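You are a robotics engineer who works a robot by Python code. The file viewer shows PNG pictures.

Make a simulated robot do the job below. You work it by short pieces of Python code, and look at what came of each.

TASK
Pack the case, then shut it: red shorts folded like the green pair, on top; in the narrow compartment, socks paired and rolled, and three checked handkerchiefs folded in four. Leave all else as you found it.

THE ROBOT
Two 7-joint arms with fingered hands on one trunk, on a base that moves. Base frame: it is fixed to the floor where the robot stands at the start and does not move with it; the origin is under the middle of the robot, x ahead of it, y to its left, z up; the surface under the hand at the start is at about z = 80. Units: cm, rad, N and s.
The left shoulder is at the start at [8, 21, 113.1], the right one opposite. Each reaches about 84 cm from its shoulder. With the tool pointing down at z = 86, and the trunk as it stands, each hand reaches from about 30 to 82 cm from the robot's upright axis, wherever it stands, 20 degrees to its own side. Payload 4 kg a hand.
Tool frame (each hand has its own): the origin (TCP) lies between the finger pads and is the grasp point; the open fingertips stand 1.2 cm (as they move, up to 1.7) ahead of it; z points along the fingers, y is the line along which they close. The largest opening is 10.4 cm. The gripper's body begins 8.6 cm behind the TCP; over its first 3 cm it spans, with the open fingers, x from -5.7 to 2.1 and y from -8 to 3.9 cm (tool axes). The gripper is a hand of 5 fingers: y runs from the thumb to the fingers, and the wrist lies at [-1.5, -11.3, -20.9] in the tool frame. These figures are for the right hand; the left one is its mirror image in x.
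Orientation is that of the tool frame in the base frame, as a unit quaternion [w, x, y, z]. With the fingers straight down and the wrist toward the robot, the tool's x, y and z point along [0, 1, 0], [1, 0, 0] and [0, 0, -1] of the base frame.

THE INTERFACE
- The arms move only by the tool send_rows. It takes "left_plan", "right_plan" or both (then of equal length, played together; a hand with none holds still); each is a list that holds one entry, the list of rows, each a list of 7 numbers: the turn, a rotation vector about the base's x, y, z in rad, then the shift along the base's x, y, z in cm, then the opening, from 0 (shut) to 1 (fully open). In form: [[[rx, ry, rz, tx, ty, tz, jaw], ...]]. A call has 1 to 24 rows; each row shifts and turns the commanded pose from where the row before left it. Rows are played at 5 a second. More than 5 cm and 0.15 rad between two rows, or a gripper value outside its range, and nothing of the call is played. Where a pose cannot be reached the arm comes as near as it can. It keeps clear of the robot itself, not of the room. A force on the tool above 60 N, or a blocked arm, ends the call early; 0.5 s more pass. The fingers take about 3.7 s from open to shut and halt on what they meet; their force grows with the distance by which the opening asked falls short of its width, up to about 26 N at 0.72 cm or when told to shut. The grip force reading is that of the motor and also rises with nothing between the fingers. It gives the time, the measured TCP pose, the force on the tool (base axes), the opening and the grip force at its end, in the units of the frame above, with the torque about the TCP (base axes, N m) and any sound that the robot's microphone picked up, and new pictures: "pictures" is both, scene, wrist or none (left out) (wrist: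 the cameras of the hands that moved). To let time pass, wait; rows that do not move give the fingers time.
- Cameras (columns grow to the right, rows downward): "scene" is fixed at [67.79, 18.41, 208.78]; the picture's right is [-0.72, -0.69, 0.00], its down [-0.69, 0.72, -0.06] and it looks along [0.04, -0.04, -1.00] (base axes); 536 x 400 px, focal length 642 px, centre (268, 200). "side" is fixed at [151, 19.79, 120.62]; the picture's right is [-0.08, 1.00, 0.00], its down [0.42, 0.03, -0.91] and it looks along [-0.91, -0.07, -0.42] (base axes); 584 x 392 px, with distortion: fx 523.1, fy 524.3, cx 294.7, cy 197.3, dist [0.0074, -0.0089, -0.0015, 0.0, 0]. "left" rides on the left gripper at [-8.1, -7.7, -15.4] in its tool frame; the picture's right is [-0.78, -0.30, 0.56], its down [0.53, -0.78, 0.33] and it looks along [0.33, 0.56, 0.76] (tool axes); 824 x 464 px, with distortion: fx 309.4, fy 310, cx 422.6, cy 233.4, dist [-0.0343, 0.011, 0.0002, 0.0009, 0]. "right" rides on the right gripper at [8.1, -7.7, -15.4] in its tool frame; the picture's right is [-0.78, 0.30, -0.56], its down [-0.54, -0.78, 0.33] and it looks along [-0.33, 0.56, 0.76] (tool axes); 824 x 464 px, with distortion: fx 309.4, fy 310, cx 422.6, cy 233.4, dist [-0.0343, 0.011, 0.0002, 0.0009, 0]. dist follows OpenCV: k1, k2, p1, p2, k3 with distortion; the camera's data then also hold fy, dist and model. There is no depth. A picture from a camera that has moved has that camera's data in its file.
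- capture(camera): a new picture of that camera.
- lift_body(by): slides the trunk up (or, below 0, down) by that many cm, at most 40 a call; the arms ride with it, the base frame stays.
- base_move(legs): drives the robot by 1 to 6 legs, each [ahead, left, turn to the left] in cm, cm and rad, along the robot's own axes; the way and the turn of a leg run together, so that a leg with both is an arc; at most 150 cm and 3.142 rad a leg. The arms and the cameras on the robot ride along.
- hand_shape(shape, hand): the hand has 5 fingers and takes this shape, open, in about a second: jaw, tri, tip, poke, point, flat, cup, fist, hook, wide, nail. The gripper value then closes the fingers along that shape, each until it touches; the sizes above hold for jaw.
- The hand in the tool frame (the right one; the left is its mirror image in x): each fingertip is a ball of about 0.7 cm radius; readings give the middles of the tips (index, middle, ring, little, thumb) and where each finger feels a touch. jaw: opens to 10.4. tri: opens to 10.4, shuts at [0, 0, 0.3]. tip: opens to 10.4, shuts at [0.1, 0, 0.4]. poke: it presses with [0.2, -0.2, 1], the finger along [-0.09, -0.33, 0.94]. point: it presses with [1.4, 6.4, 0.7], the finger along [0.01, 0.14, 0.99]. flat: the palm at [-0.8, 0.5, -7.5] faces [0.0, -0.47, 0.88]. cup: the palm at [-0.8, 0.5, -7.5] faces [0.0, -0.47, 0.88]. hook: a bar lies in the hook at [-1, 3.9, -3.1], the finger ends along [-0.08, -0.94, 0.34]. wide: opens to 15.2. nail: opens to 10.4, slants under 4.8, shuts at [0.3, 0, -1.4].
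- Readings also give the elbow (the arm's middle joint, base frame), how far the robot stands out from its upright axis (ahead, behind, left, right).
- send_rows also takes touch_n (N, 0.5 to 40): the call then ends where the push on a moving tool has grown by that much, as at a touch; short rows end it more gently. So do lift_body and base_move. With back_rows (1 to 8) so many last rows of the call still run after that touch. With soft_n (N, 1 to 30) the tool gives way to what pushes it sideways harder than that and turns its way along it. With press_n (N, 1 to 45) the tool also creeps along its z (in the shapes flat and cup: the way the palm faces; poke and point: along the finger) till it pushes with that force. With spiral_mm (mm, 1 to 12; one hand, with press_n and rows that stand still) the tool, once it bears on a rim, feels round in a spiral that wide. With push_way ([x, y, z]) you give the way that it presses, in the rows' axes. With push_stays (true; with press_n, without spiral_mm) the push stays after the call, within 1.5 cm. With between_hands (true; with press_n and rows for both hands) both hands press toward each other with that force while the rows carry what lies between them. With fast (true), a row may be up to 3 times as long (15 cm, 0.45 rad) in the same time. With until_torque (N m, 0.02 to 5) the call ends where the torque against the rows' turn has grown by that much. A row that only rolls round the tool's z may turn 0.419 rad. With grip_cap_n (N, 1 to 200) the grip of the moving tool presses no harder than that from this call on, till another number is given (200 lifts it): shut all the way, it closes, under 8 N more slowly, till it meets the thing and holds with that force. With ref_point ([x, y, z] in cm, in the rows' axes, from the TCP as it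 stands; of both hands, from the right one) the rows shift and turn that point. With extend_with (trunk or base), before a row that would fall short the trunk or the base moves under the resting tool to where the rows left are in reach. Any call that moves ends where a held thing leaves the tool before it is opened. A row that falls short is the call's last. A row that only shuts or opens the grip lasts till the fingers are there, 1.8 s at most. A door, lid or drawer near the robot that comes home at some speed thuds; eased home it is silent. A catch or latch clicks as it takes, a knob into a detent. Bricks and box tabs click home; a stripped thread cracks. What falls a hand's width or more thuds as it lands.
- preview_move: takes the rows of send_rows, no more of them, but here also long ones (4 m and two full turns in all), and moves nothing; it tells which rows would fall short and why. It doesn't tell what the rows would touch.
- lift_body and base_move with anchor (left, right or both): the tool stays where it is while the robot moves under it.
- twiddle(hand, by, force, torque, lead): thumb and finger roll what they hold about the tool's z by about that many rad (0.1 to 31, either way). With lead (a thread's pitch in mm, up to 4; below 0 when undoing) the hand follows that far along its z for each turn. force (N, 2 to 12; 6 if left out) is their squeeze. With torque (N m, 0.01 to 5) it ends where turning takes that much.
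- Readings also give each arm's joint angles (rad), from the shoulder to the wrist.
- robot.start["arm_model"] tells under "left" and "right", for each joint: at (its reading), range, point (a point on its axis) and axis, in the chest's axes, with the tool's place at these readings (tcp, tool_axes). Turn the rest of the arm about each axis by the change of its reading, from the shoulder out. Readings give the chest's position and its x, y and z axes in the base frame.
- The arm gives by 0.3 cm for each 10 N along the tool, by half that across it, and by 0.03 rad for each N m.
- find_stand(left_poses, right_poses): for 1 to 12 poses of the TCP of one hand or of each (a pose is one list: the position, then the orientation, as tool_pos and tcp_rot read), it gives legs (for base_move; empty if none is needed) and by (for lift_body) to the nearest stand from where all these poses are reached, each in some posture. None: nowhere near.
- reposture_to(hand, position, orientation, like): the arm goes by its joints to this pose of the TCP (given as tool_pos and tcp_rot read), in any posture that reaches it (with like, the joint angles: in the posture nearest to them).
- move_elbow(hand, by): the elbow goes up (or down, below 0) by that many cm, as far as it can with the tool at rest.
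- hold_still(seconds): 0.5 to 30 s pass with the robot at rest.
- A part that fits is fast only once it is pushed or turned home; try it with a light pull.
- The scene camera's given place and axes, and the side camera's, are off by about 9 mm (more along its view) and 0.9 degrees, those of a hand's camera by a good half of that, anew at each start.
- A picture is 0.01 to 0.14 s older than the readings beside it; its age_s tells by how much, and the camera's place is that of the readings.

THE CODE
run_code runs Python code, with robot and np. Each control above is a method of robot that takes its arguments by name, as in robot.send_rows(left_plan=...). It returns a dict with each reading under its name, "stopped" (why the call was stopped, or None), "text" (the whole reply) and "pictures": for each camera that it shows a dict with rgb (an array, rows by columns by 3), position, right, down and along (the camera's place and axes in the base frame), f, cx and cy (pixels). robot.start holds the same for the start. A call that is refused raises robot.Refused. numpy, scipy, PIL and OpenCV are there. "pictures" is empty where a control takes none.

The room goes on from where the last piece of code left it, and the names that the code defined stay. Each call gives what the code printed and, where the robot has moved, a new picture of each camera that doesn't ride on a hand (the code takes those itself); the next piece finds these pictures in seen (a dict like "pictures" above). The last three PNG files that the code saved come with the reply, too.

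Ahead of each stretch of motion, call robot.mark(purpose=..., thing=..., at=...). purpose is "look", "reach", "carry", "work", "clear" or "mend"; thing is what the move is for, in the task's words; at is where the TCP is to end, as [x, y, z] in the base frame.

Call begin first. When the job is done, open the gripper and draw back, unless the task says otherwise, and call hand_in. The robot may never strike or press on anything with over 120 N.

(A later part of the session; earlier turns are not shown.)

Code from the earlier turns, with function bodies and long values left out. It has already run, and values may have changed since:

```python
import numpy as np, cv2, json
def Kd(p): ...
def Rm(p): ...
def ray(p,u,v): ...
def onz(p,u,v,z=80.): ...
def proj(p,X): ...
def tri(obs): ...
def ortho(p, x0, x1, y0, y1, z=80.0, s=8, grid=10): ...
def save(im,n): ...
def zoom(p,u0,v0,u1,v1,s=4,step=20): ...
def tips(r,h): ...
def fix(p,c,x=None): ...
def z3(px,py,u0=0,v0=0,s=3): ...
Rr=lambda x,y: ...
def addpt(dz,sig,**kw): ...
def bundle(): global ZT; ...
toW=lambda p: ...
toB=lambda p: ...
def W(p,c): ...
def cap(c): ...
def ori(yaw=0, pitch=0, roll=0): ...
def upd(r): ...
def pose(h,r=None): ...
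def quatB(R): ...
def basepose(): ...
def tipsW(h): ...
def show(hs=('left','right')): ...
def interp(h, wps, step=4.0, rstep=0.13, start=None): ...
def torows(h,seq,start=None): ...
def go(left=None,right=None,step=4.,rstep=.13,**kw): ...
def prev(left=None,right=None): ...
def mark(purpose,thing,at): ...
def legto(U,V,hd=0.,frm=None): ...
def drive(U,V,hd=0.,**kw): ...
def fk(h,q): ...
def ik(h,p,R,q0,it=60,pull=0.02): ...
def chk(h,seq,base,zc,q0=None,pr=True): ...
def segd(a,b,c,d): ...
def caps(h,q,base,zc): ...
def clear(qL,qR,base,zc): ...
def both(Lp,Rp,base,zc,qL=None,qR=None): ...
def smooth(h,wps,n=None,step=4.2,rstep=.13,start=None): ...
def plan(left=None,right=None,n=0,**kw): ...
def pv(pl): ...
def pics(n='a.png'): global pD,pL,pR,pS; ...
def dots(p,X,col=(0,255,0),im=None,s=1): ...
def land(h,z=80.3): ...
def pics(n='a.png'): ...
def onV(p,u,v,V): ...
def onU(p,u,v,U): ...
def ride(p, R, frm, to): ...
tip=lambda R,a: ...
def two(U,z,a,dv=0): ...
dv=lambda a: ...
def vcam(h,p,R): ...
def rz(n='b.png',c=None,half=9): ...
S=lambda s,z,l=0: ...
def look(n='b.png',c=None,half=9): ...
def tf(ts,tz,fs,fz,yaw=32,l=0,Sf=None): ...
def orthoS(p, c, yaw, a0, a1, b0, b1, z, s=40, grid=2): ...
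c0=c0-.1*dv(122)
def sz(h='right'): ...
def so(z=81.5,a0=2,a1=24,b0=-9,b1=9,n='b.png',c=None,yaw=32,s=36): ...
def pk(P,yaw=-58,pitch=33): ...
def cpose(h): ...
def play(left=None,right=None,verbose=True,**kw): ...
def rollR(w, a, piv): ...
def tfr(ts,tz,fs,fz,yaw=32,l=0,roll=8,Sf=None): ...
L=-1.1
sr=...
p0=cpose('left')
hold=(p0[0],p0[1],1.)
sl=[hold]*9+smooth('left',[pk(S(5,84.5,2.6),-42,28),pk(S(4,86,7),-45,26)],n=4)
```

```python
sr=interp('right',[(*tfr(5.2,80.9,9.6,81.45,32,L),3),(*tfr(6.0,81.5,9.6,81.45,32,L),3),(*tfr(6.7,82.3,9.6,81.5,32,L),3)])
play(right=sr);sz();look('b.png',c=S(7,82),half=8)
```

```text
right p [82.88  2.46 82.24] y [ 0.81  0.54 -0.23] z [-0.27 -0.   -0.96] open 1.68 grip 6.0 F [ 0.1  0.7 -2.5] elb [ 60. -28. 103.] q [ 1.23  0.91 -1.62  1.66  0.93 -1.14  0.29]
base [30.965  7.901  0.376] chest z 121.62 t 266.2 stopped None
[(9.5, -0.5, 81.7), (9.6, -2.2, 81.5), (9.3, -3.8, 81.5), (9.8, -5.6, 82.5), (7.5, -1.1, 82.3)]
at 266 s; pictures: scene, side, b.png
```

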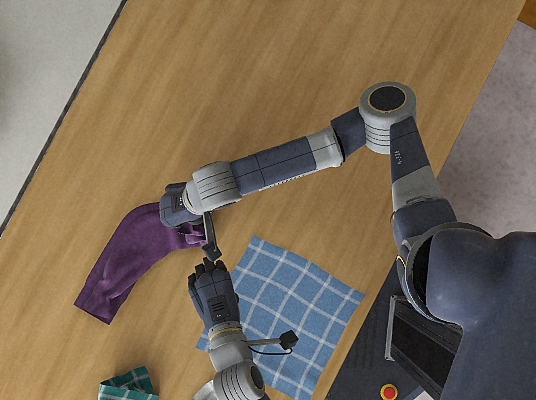

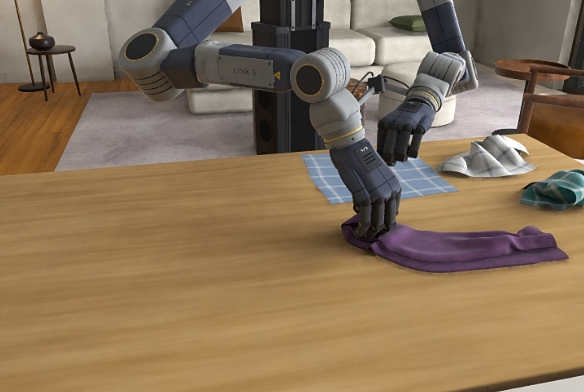

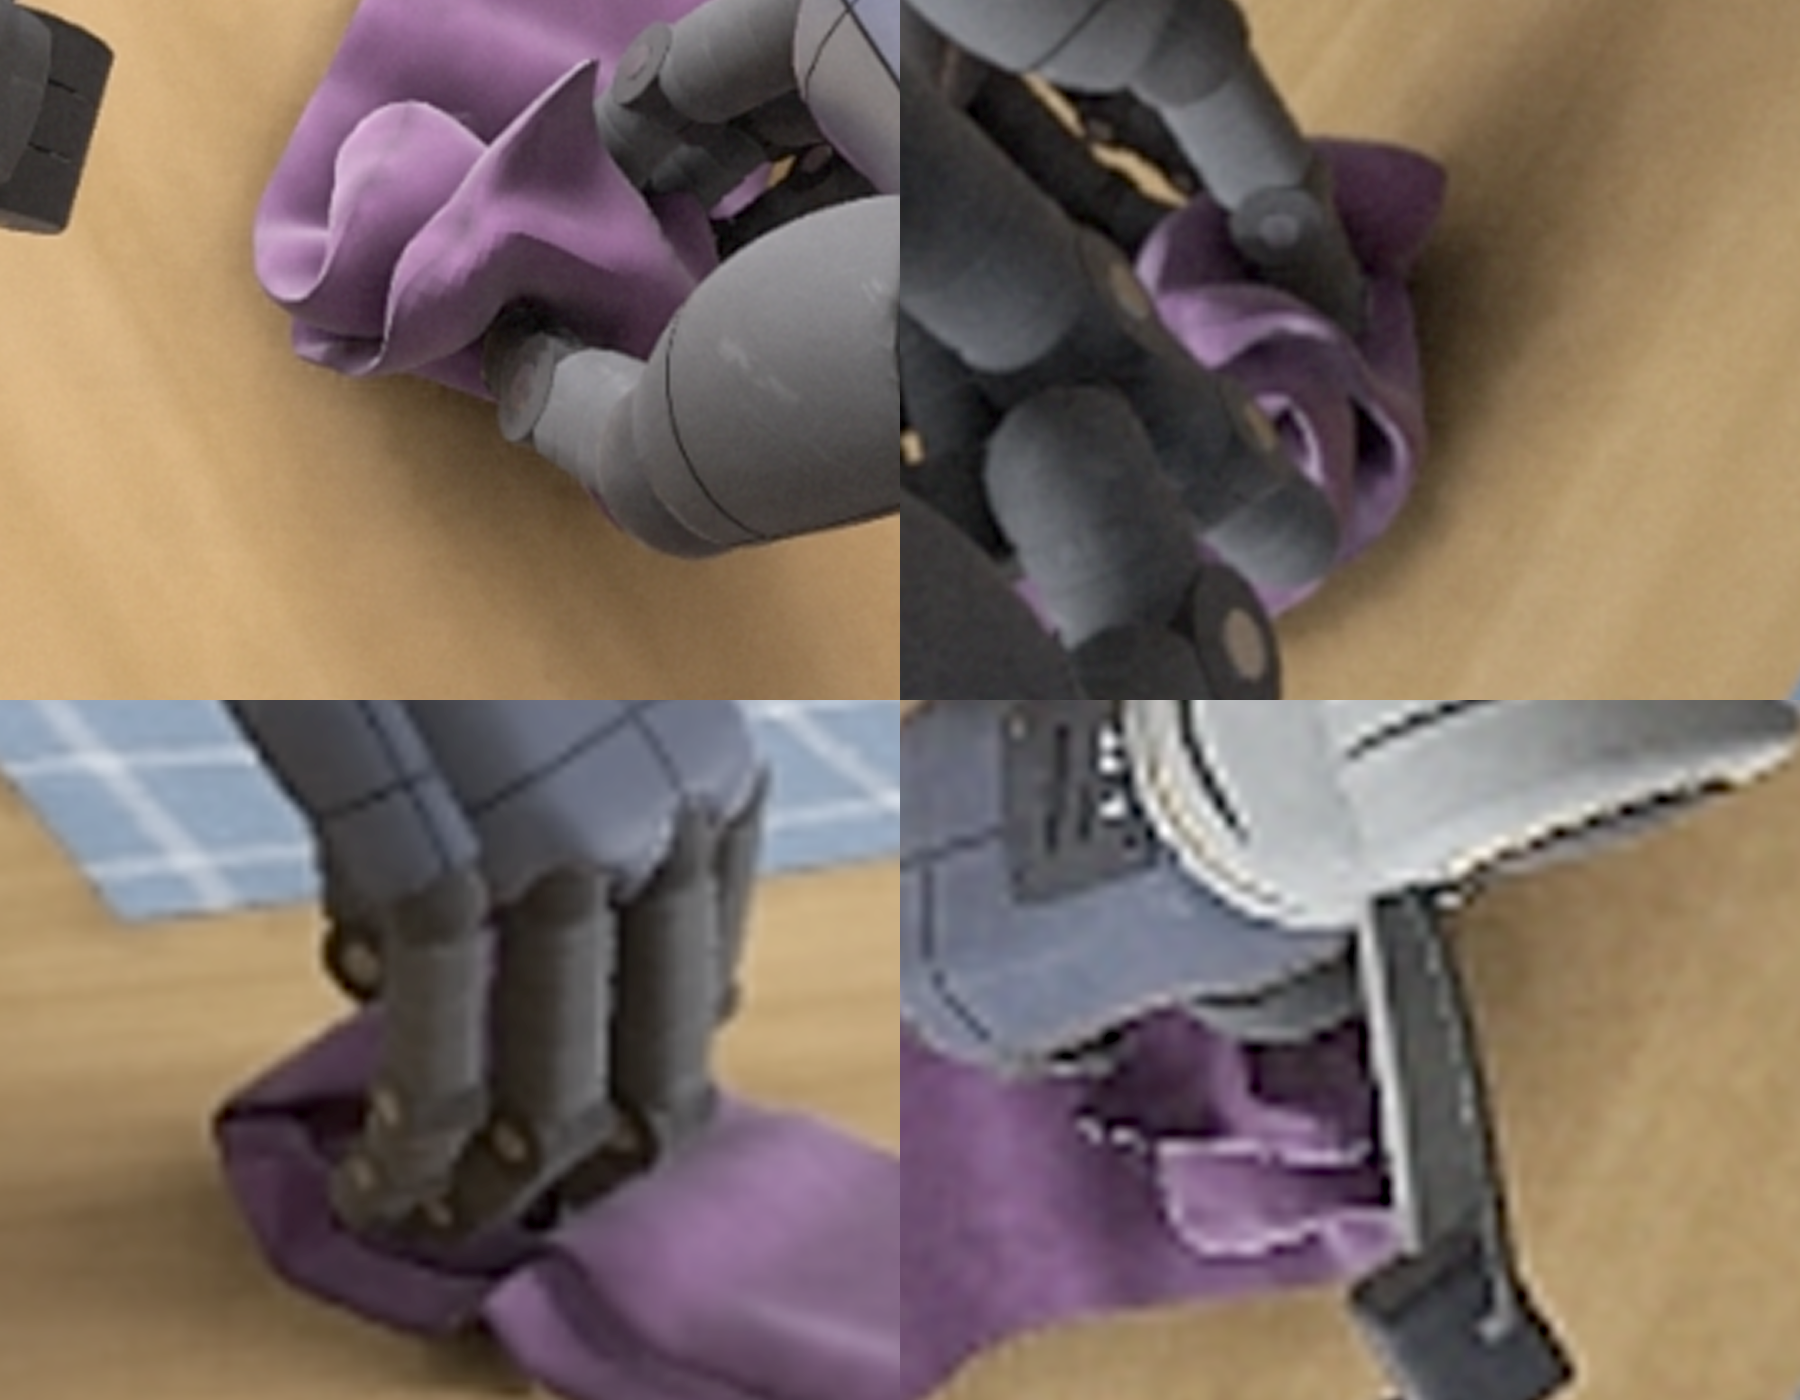

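```python
def pinchR(s,z,l,yaw,pit,roll=6,Sf=None):
    Sf=Sf or S
    P=Sf(s,z,l);R=ori(yaw,pit);return rollR((P-.33*R.as_matrix()[:,2],R,0.),roll,P)
mark('work','socks',S(11,83.3))
sr=interp('right',[(*pinchR(8.5,82.1,L,32,-15),4)])
sr+=smooth('right',[pinchR(9.0,83.6,-.9,34,-30),pinchR(11.0,83.3,-.4,38,-50)],n=8,start=sr[-1])
pv({'right':sr})
play(right=sr);sz();look('b.png',c=S(10,82.5),half=9)
```

```text
12 rows: every row is in reach
right fingertips at the last pose, as now bent (base frame): [[79.7, 29.9, 82.4], [81.1, 29.0, 82.1], [82.5, 28.0, 82.3], [84.4, 28.1, 82.9], [79.6, 28.5, 84.1]]
right p [84.96  4.86 83.5 ] y [ 0.45  0.46 -0.76] z [-0.64 -0.42 -0.64] open 0.91 grip 8.4 F [ 1.2  0.9 -0.1] elb [ 73. -14. 109.] q [ 0.52  1.18 -1.47  0.88  1.32 -1.62  0.06]
base [30.965  7.901  0.376] chest z 121.59 t 269.0 stopped None
[(11.7, 0.5, 82.6), (11.9, -1.2, 82.4), (11.9, -2.9, 82.8), (13.3, -4.4, 83.1), (10.6, -0.3, 84.1)]
at 269 s; pictures: scene, side, b.png
```

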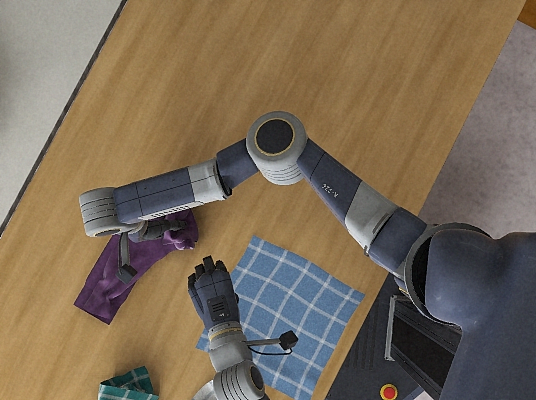

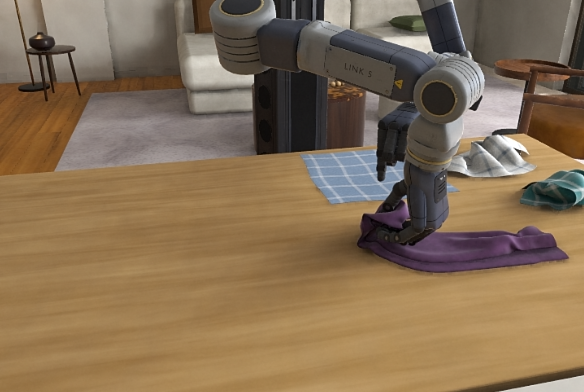

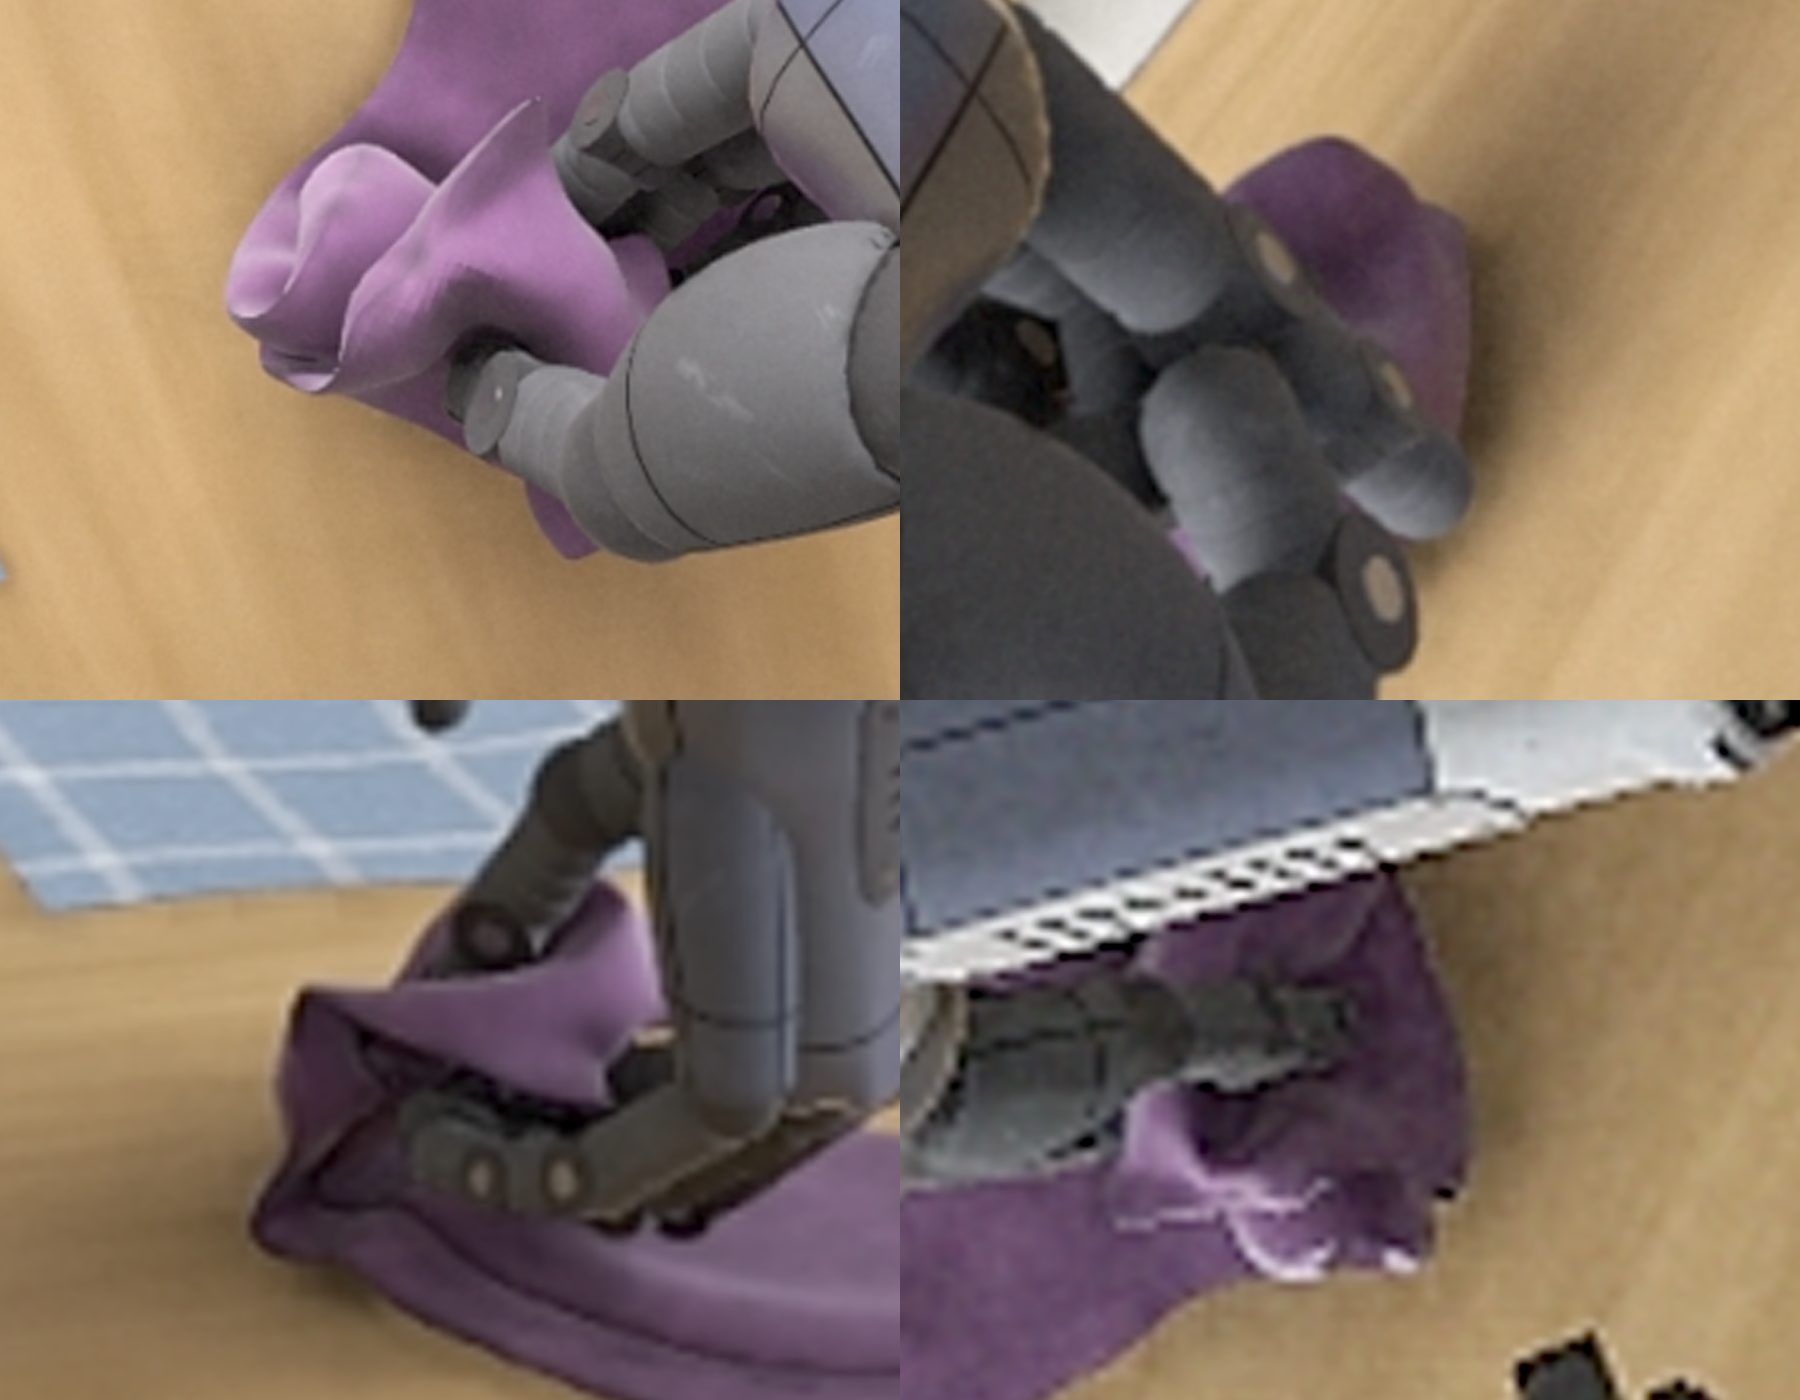

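```python
cA=S(10.6,0,-.3)[:3].copy();cA[2]=0
def mkS(c,yaw):
    c=np.array([c[0],c[1],0.]);return lambda s,z,l=0:c+s*dv(yaw)+l*dv(yaw+90)+[0,0,z]
def szl(c,yaw,h='right'): print([(round(float((t-c)@dv(yaw)),1),round(float((t-c)@dv(yaw+90)),1),round(float(t[2]),1)) for t in tipsW(h)])
Y=38;SA=mkS(cA,Y)
T=lambda a,b,c,d,l=0,roll=6:tfr(a,b,c,d,Y,l,roll,SA)
sr=interp('right',[(*T(0.1,83.6,2.6,82.2),3),(*T(0.2,83.0,5.0,82.1),3),(*T(0.2,82.9,7.0,82.8),3)])
play(right=sr);szl(cA,Y);look('b.png',c=SA(1,82.5),half=9)
so(82.3,-6,12,n='c.png',c=cA,yaw=Y)
```

```text
right p [87.12  6.5  83.18] y [0.79 0.61 0.  ] z [-0.07  0.09 -0.99] open 5.14 grip 0.0 F [-1.1 -0.1  0.1] elb [ 61. -26. 101.] q [ 1.18  0.86 -1.58  1.62  0.85 -0.93  0.2 ]
base [30.965  7.901  0.376] chest z 121.53 t 271.4 stopped None
[(6.8, 0.5, 82.8), (6.9, -1.3, 82.6), (6.8, -2.9, 83.0), (7.1, -4.5, 83.9), (0.1, -0.1, 82.8)]
at 271 s; pictures: scene, side, b.png, c.png
```

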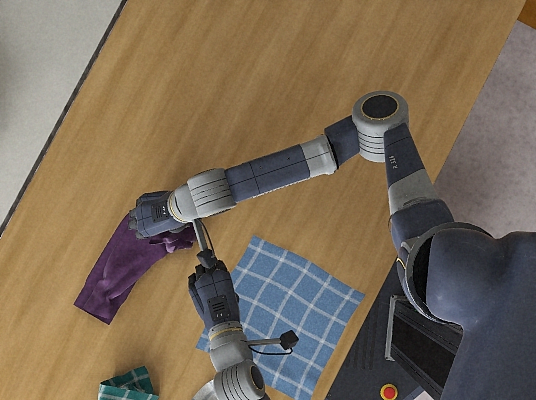

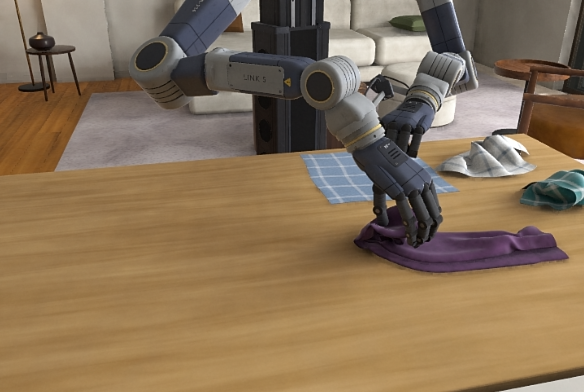

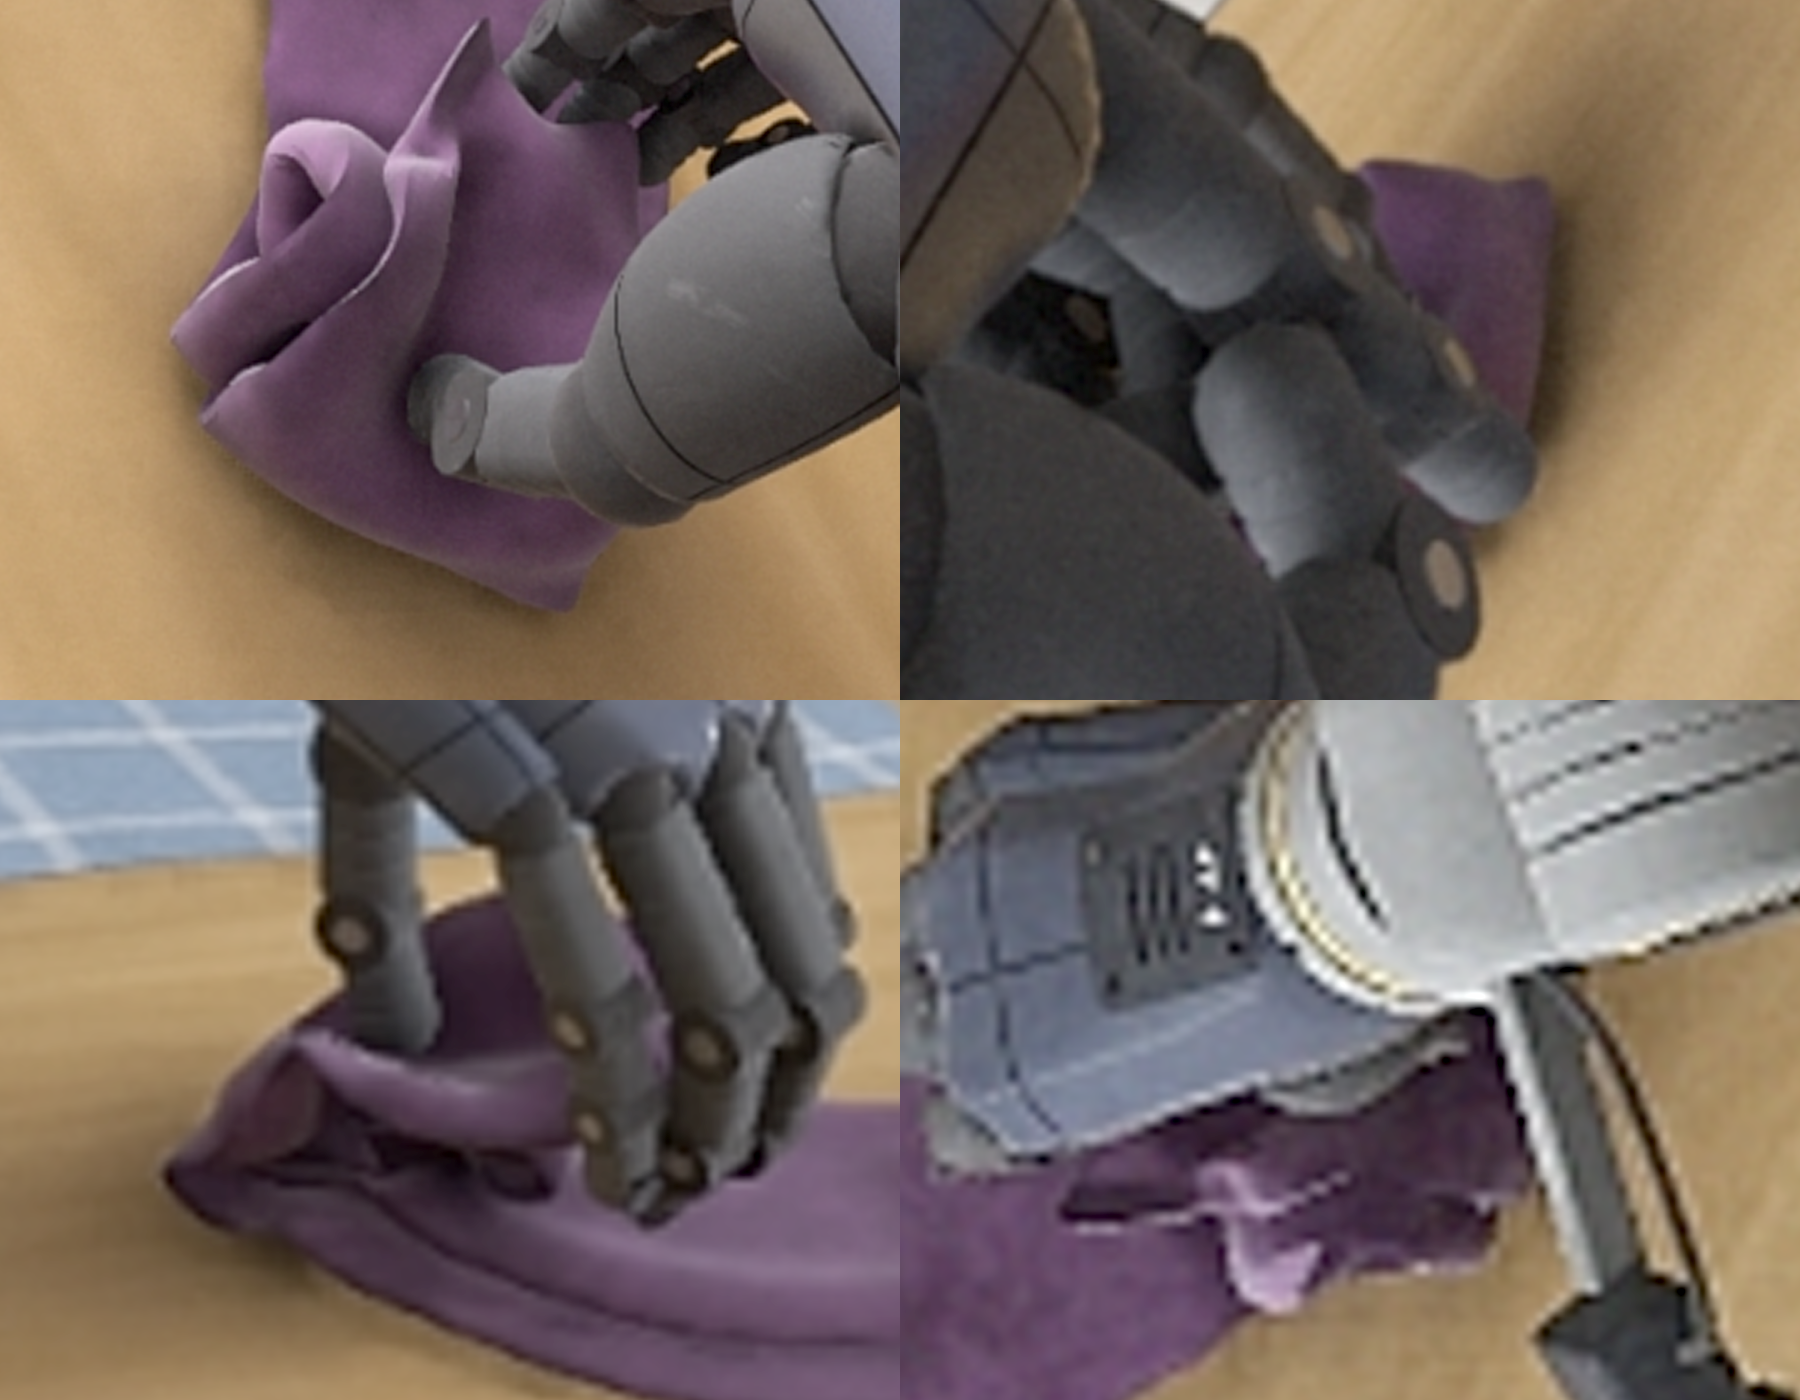

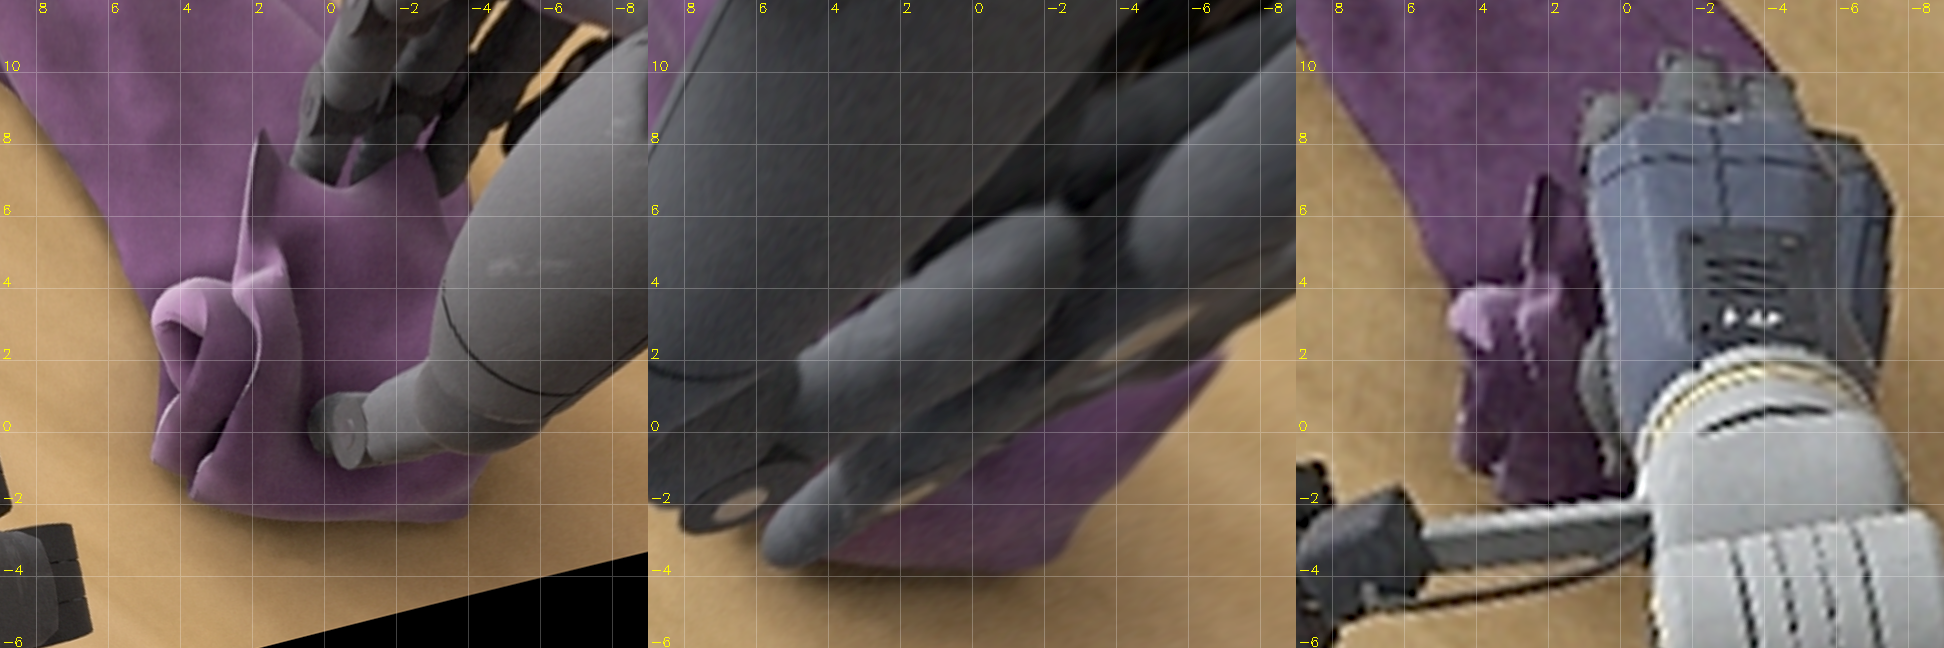

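```python
def tfy(ts,tz,fs,fz,yaw,c,l=0,roll=6): return tfr(ts,tz,fs,fz,yaw,l,roll,mkS(c,yaw))
sr=interp('right',[(*tfy(.1,82.9,9.3,83.0,39,cA),3),(*tfy(.1,83.0,9.0,85.6,42,cA),3),(*tfy(.1,83.0,5.2,85.8,46,cA),4),(*tfy(.1,82.9,5.3,83.2,46,cA),4),(*tfy(.1,82.9,5.1,81.35,46,cA),3)])
pv({'right':sr})
sl=smooth('left',[pk(S(9,87,12),-62,15)],n=8)
play(left=sl,right=sr);szl(cA,46);look('b.png',c=SA(1.5,82.5),half=9)
so(82.3,-6,12,n='c.png',c=cA,yaw=46)
```

```text
17 rows: every row is in reach
right fingertips at the last pose, as now bent (base frame): [[81.6, 34.1, 81.2], [83.2, 33.3, 81.0], [84.7, 32.7, 81.2], [86.4, 32.5, 82.1], [79.4, 27.9, 83.1]]
left p [76.3  14.92 87.29] y [ 0.46 -0.85  0.26] z [ 0.12 -0.24 -0.96] open 0.0 grip 0.0 F [-0.3  0.8  0.8] elb [45. 46. 99.] q [ 0.38  0.78 -1.29  1.44  1.3  -0.92 -0.71]
right p [86.35  6.45 82.48] y [ 0.65  0.71 -0.27] z [-0.26 -0.12 -0.96] open 3.82 grip 0.1 F [ 0.5 -0.8  1.9] elb [ 68. -24. 107.] q [ 0.94  1.09 -1.6   1.42  1.18 -1.09  0.08]
base [30.968  7.91   0.376] chest z 121.55 t 275.2 stopped None
[(5.2, 0.7, 81.5), (5.2, -1.0, 81.3), (5.3, -2.8, 81.4), (5.8, -4.5, 82.5), (0.1, -0.0, 82.9)]
at 275 s; pictures: scene, side, b.png, c.png
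```

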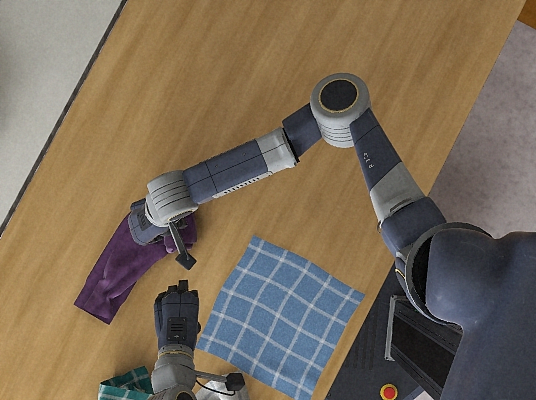

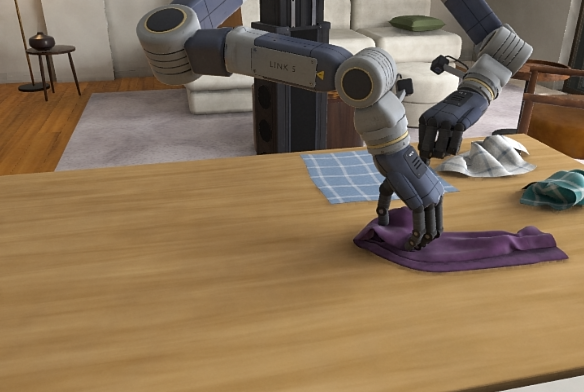

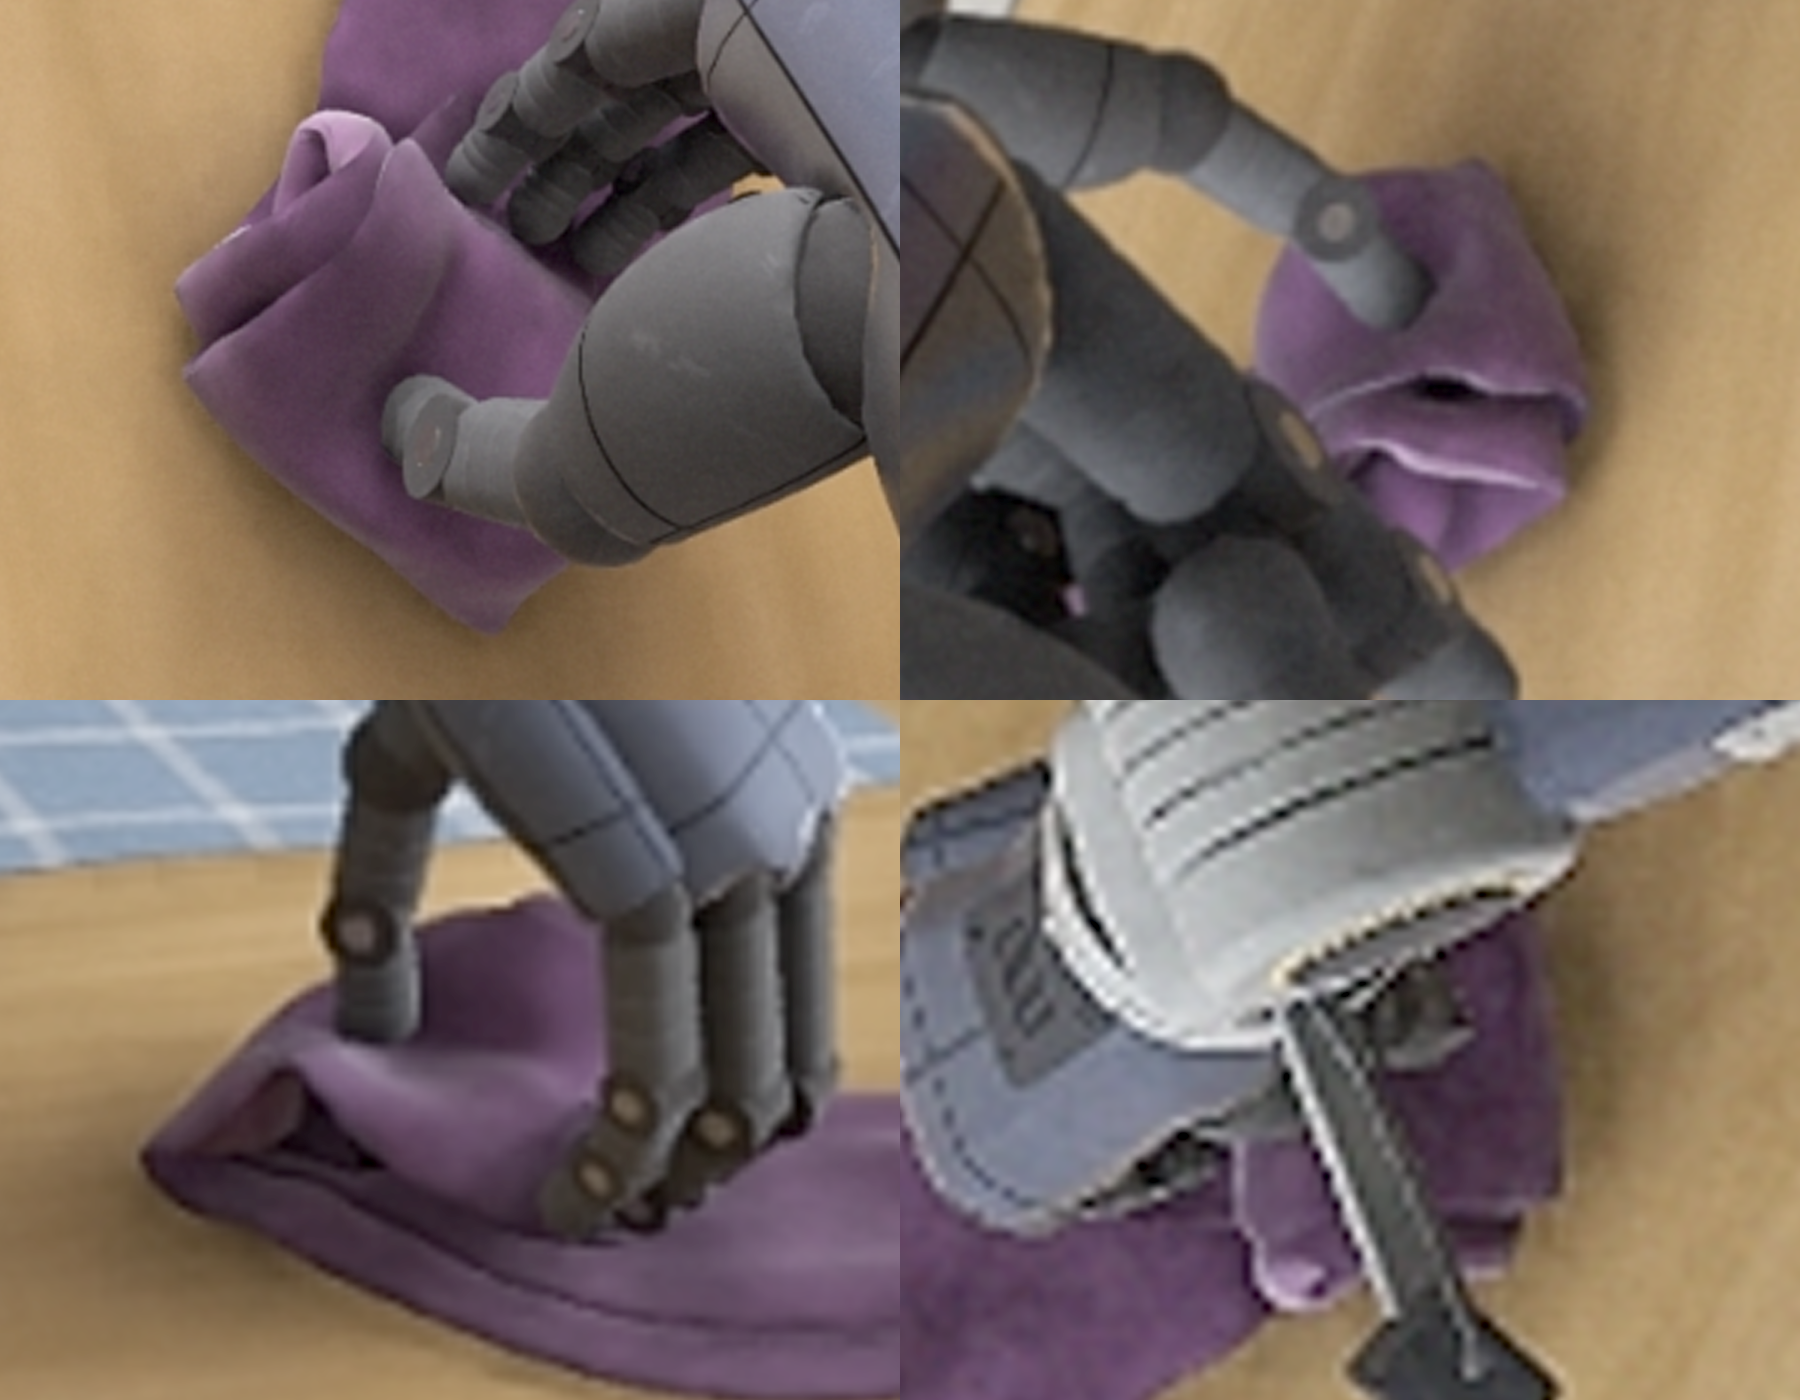

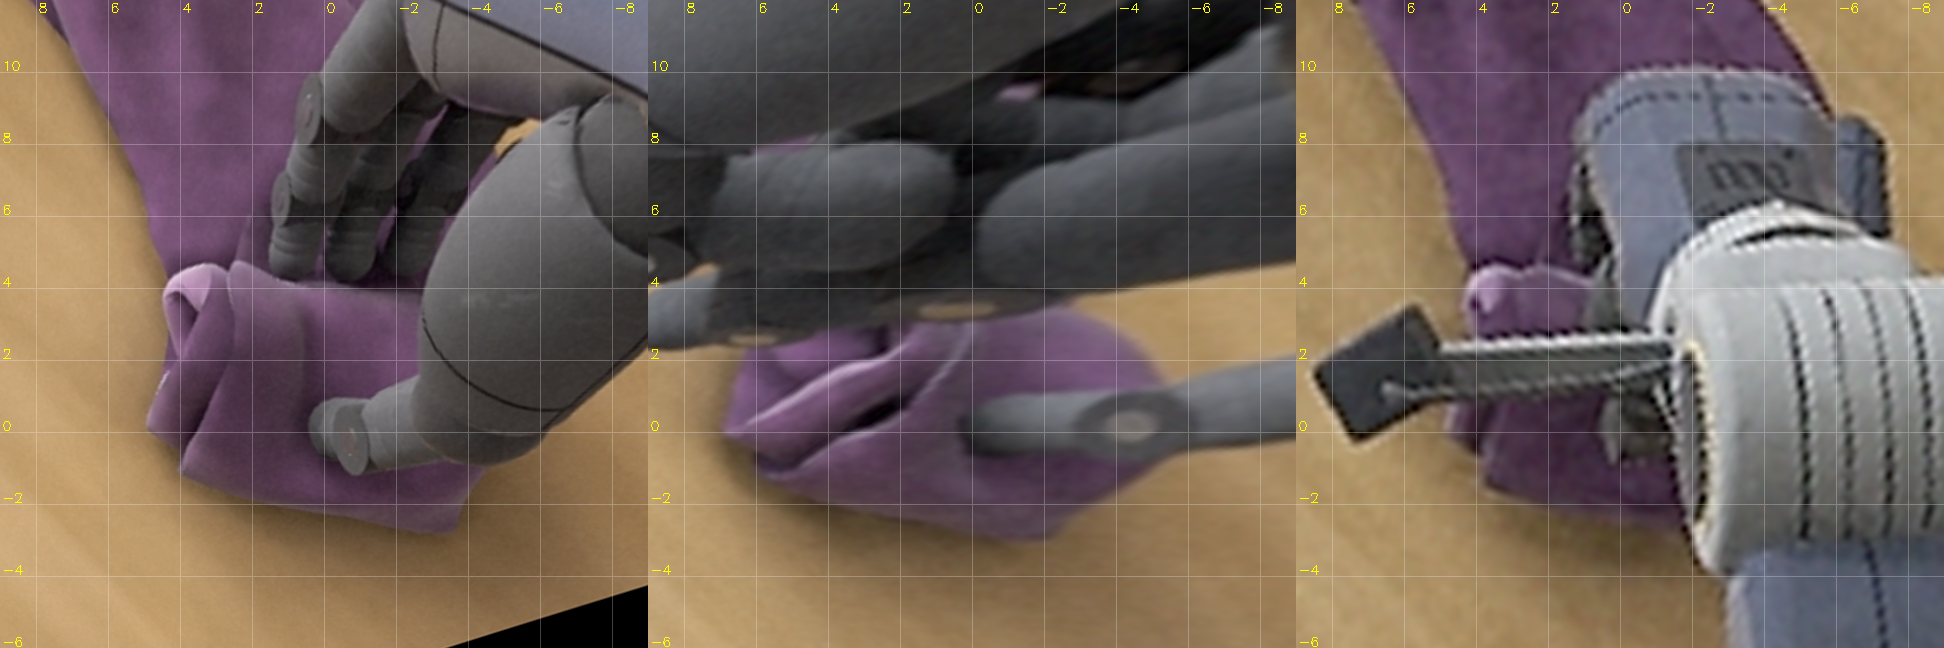

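```python
Y=46;T=lambda a,b,c,d,l=0,roll=6:tfy(a,b,c,d,Y,cA,l,roll)
sr=interp('right',[(*T(0.1,85.2,5.1,81.7),2),(*T(-2.6,84.8,5.0,81.4),3),(*T(-3.9,82.8,5.0,81.3),2),(*T(-3.6,80.9,5.0,81.25),3),(*T(-0.8,80.85,5.0,81.25),5),(*T(0.4,81.6,5.0,81.25),3),(*T(1.5,82.5,5.0,81.35),3)])
pv({'right':sr})
play(right=sr);szl(cA,Y);look('b.png',c=SA(2,82.5),half=9)
```

```text
22 rows: every row is in reach
right fingertips at the last pose, as now bent (base frame): [[81.5, 33.9, 81.1], [83.0, 33.2, 80.9], [84.6, 32.5, 81.2], [86.3, 32.2, 82.1], [79.9, 29.1, 82.6]]
right p [86.71  6.81 82.19] y [ 0.64  0.71 -0.29] z [-0.27 -0.14 -0.95] open 2.64 grip 7.8 F [-0.4 -0.3 -1.1] elb [ 68. -24. 107.] q [ 0.91  1.09 -1.6   1.38  1.18 -1.1   0.07]
base [30.968  7.91   0.376] chest z 121.6 t 280.3 stopped None
[(4.8, 0.6, 81.5), (4.9, -1.1, 81.3), (4.7, -2.7, 81.5), (7.7, -4.4, 81.6), (1.9, 0.1, 82.5)]
at 280 s; pictures: scene, side, b.png
```

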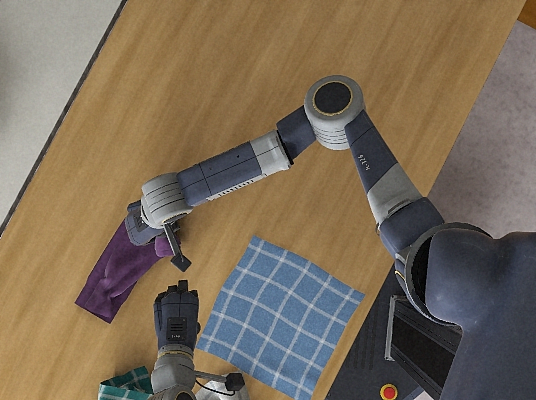

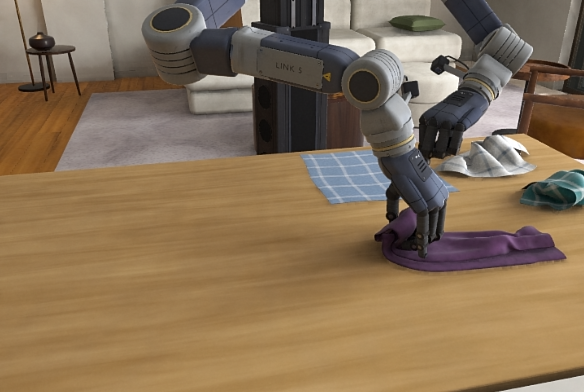

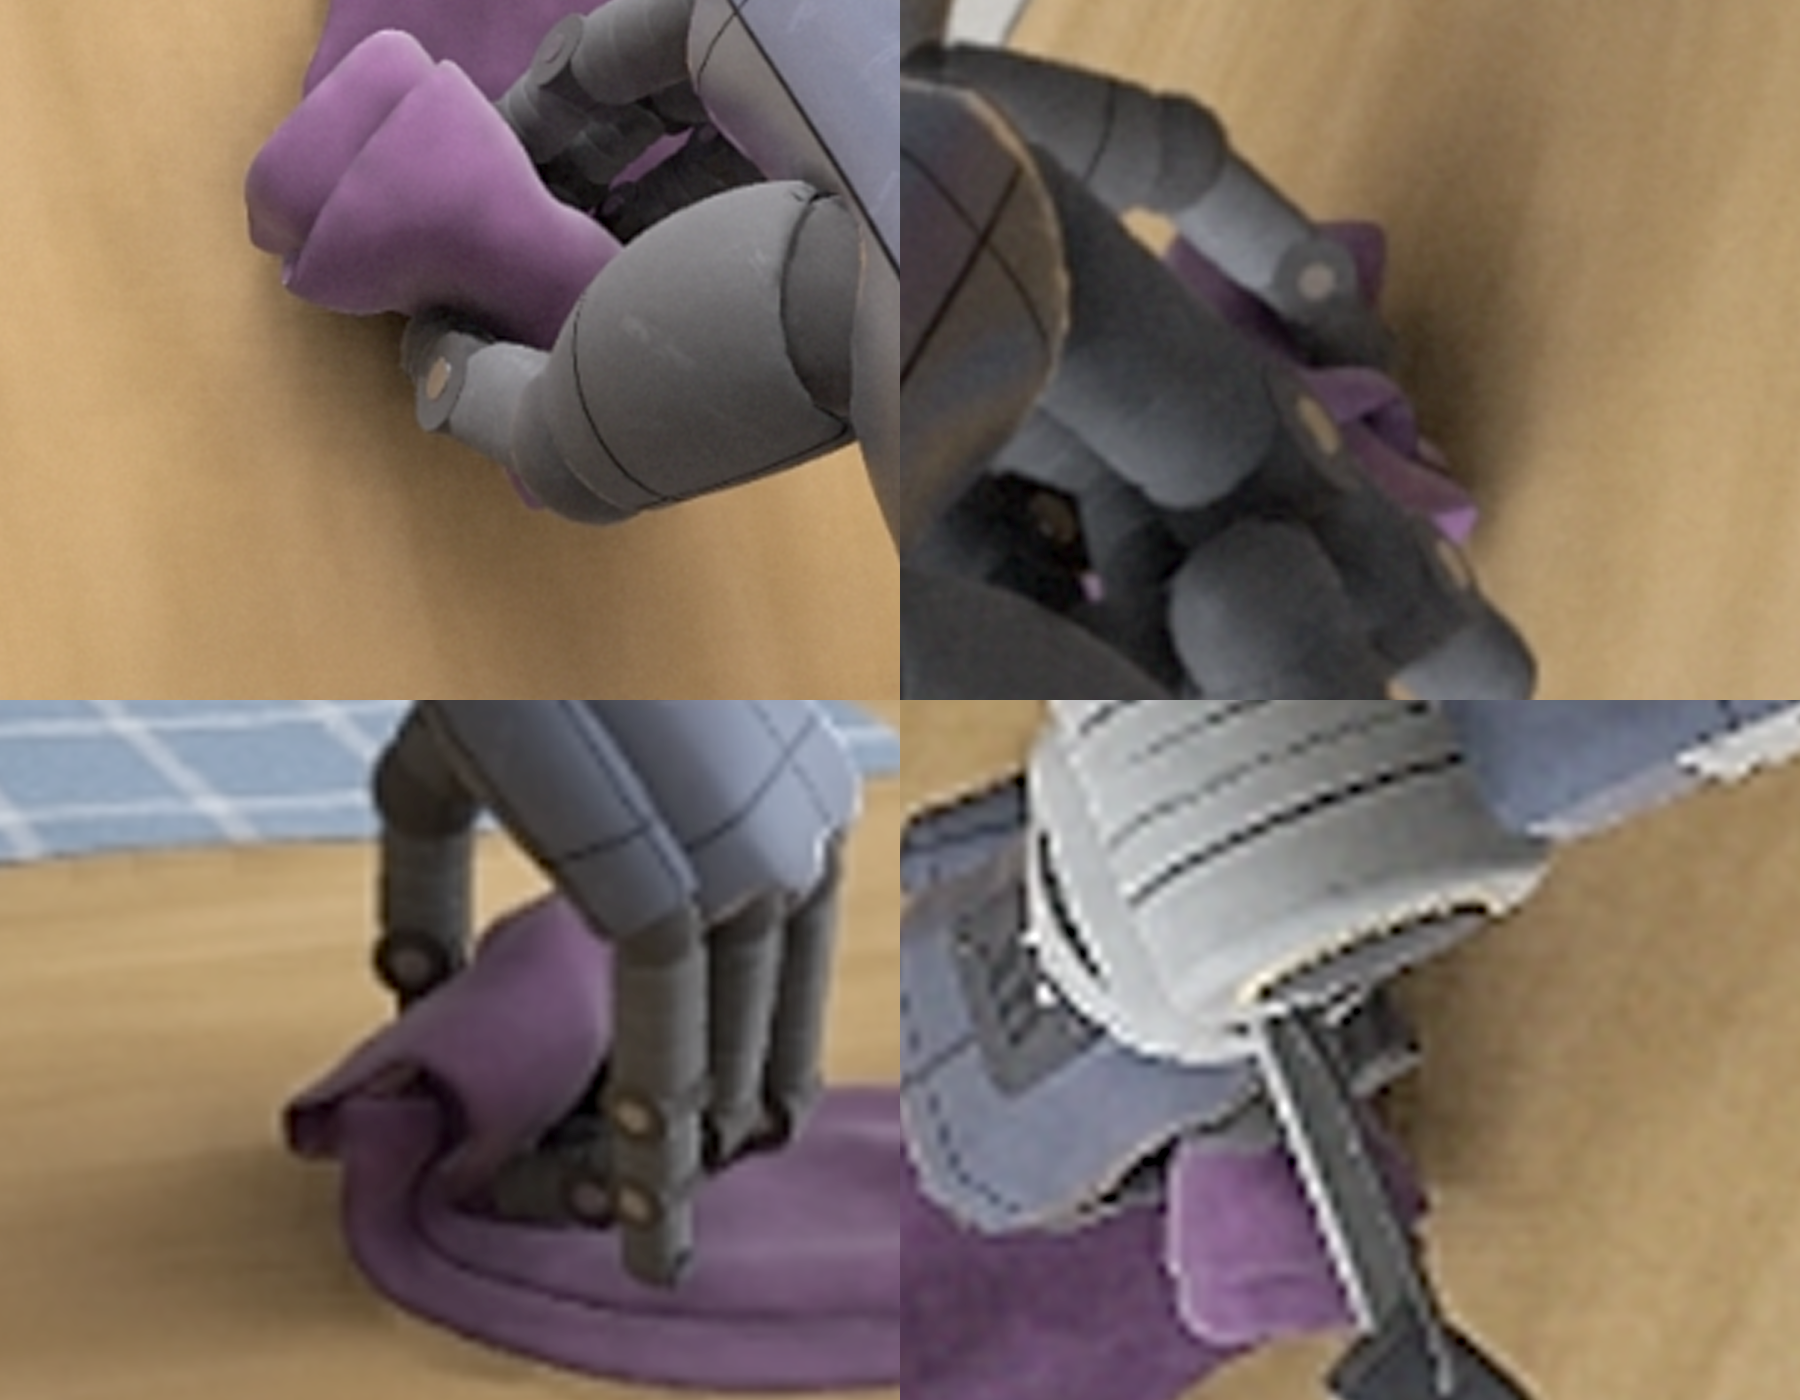

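```python
im=orthoS(pS,cA,Y,-6,30,-10,22,80.5,28,2);im2=orthoS(pD,cA,Y,-6,30,-10,22,80.5,28,2)
save(np.hstack([im,im2]),'c.png');print(cA)
```

```text
[84.36281386  4.45954661  0.        ]
at 280 s; pictures: c.png
```

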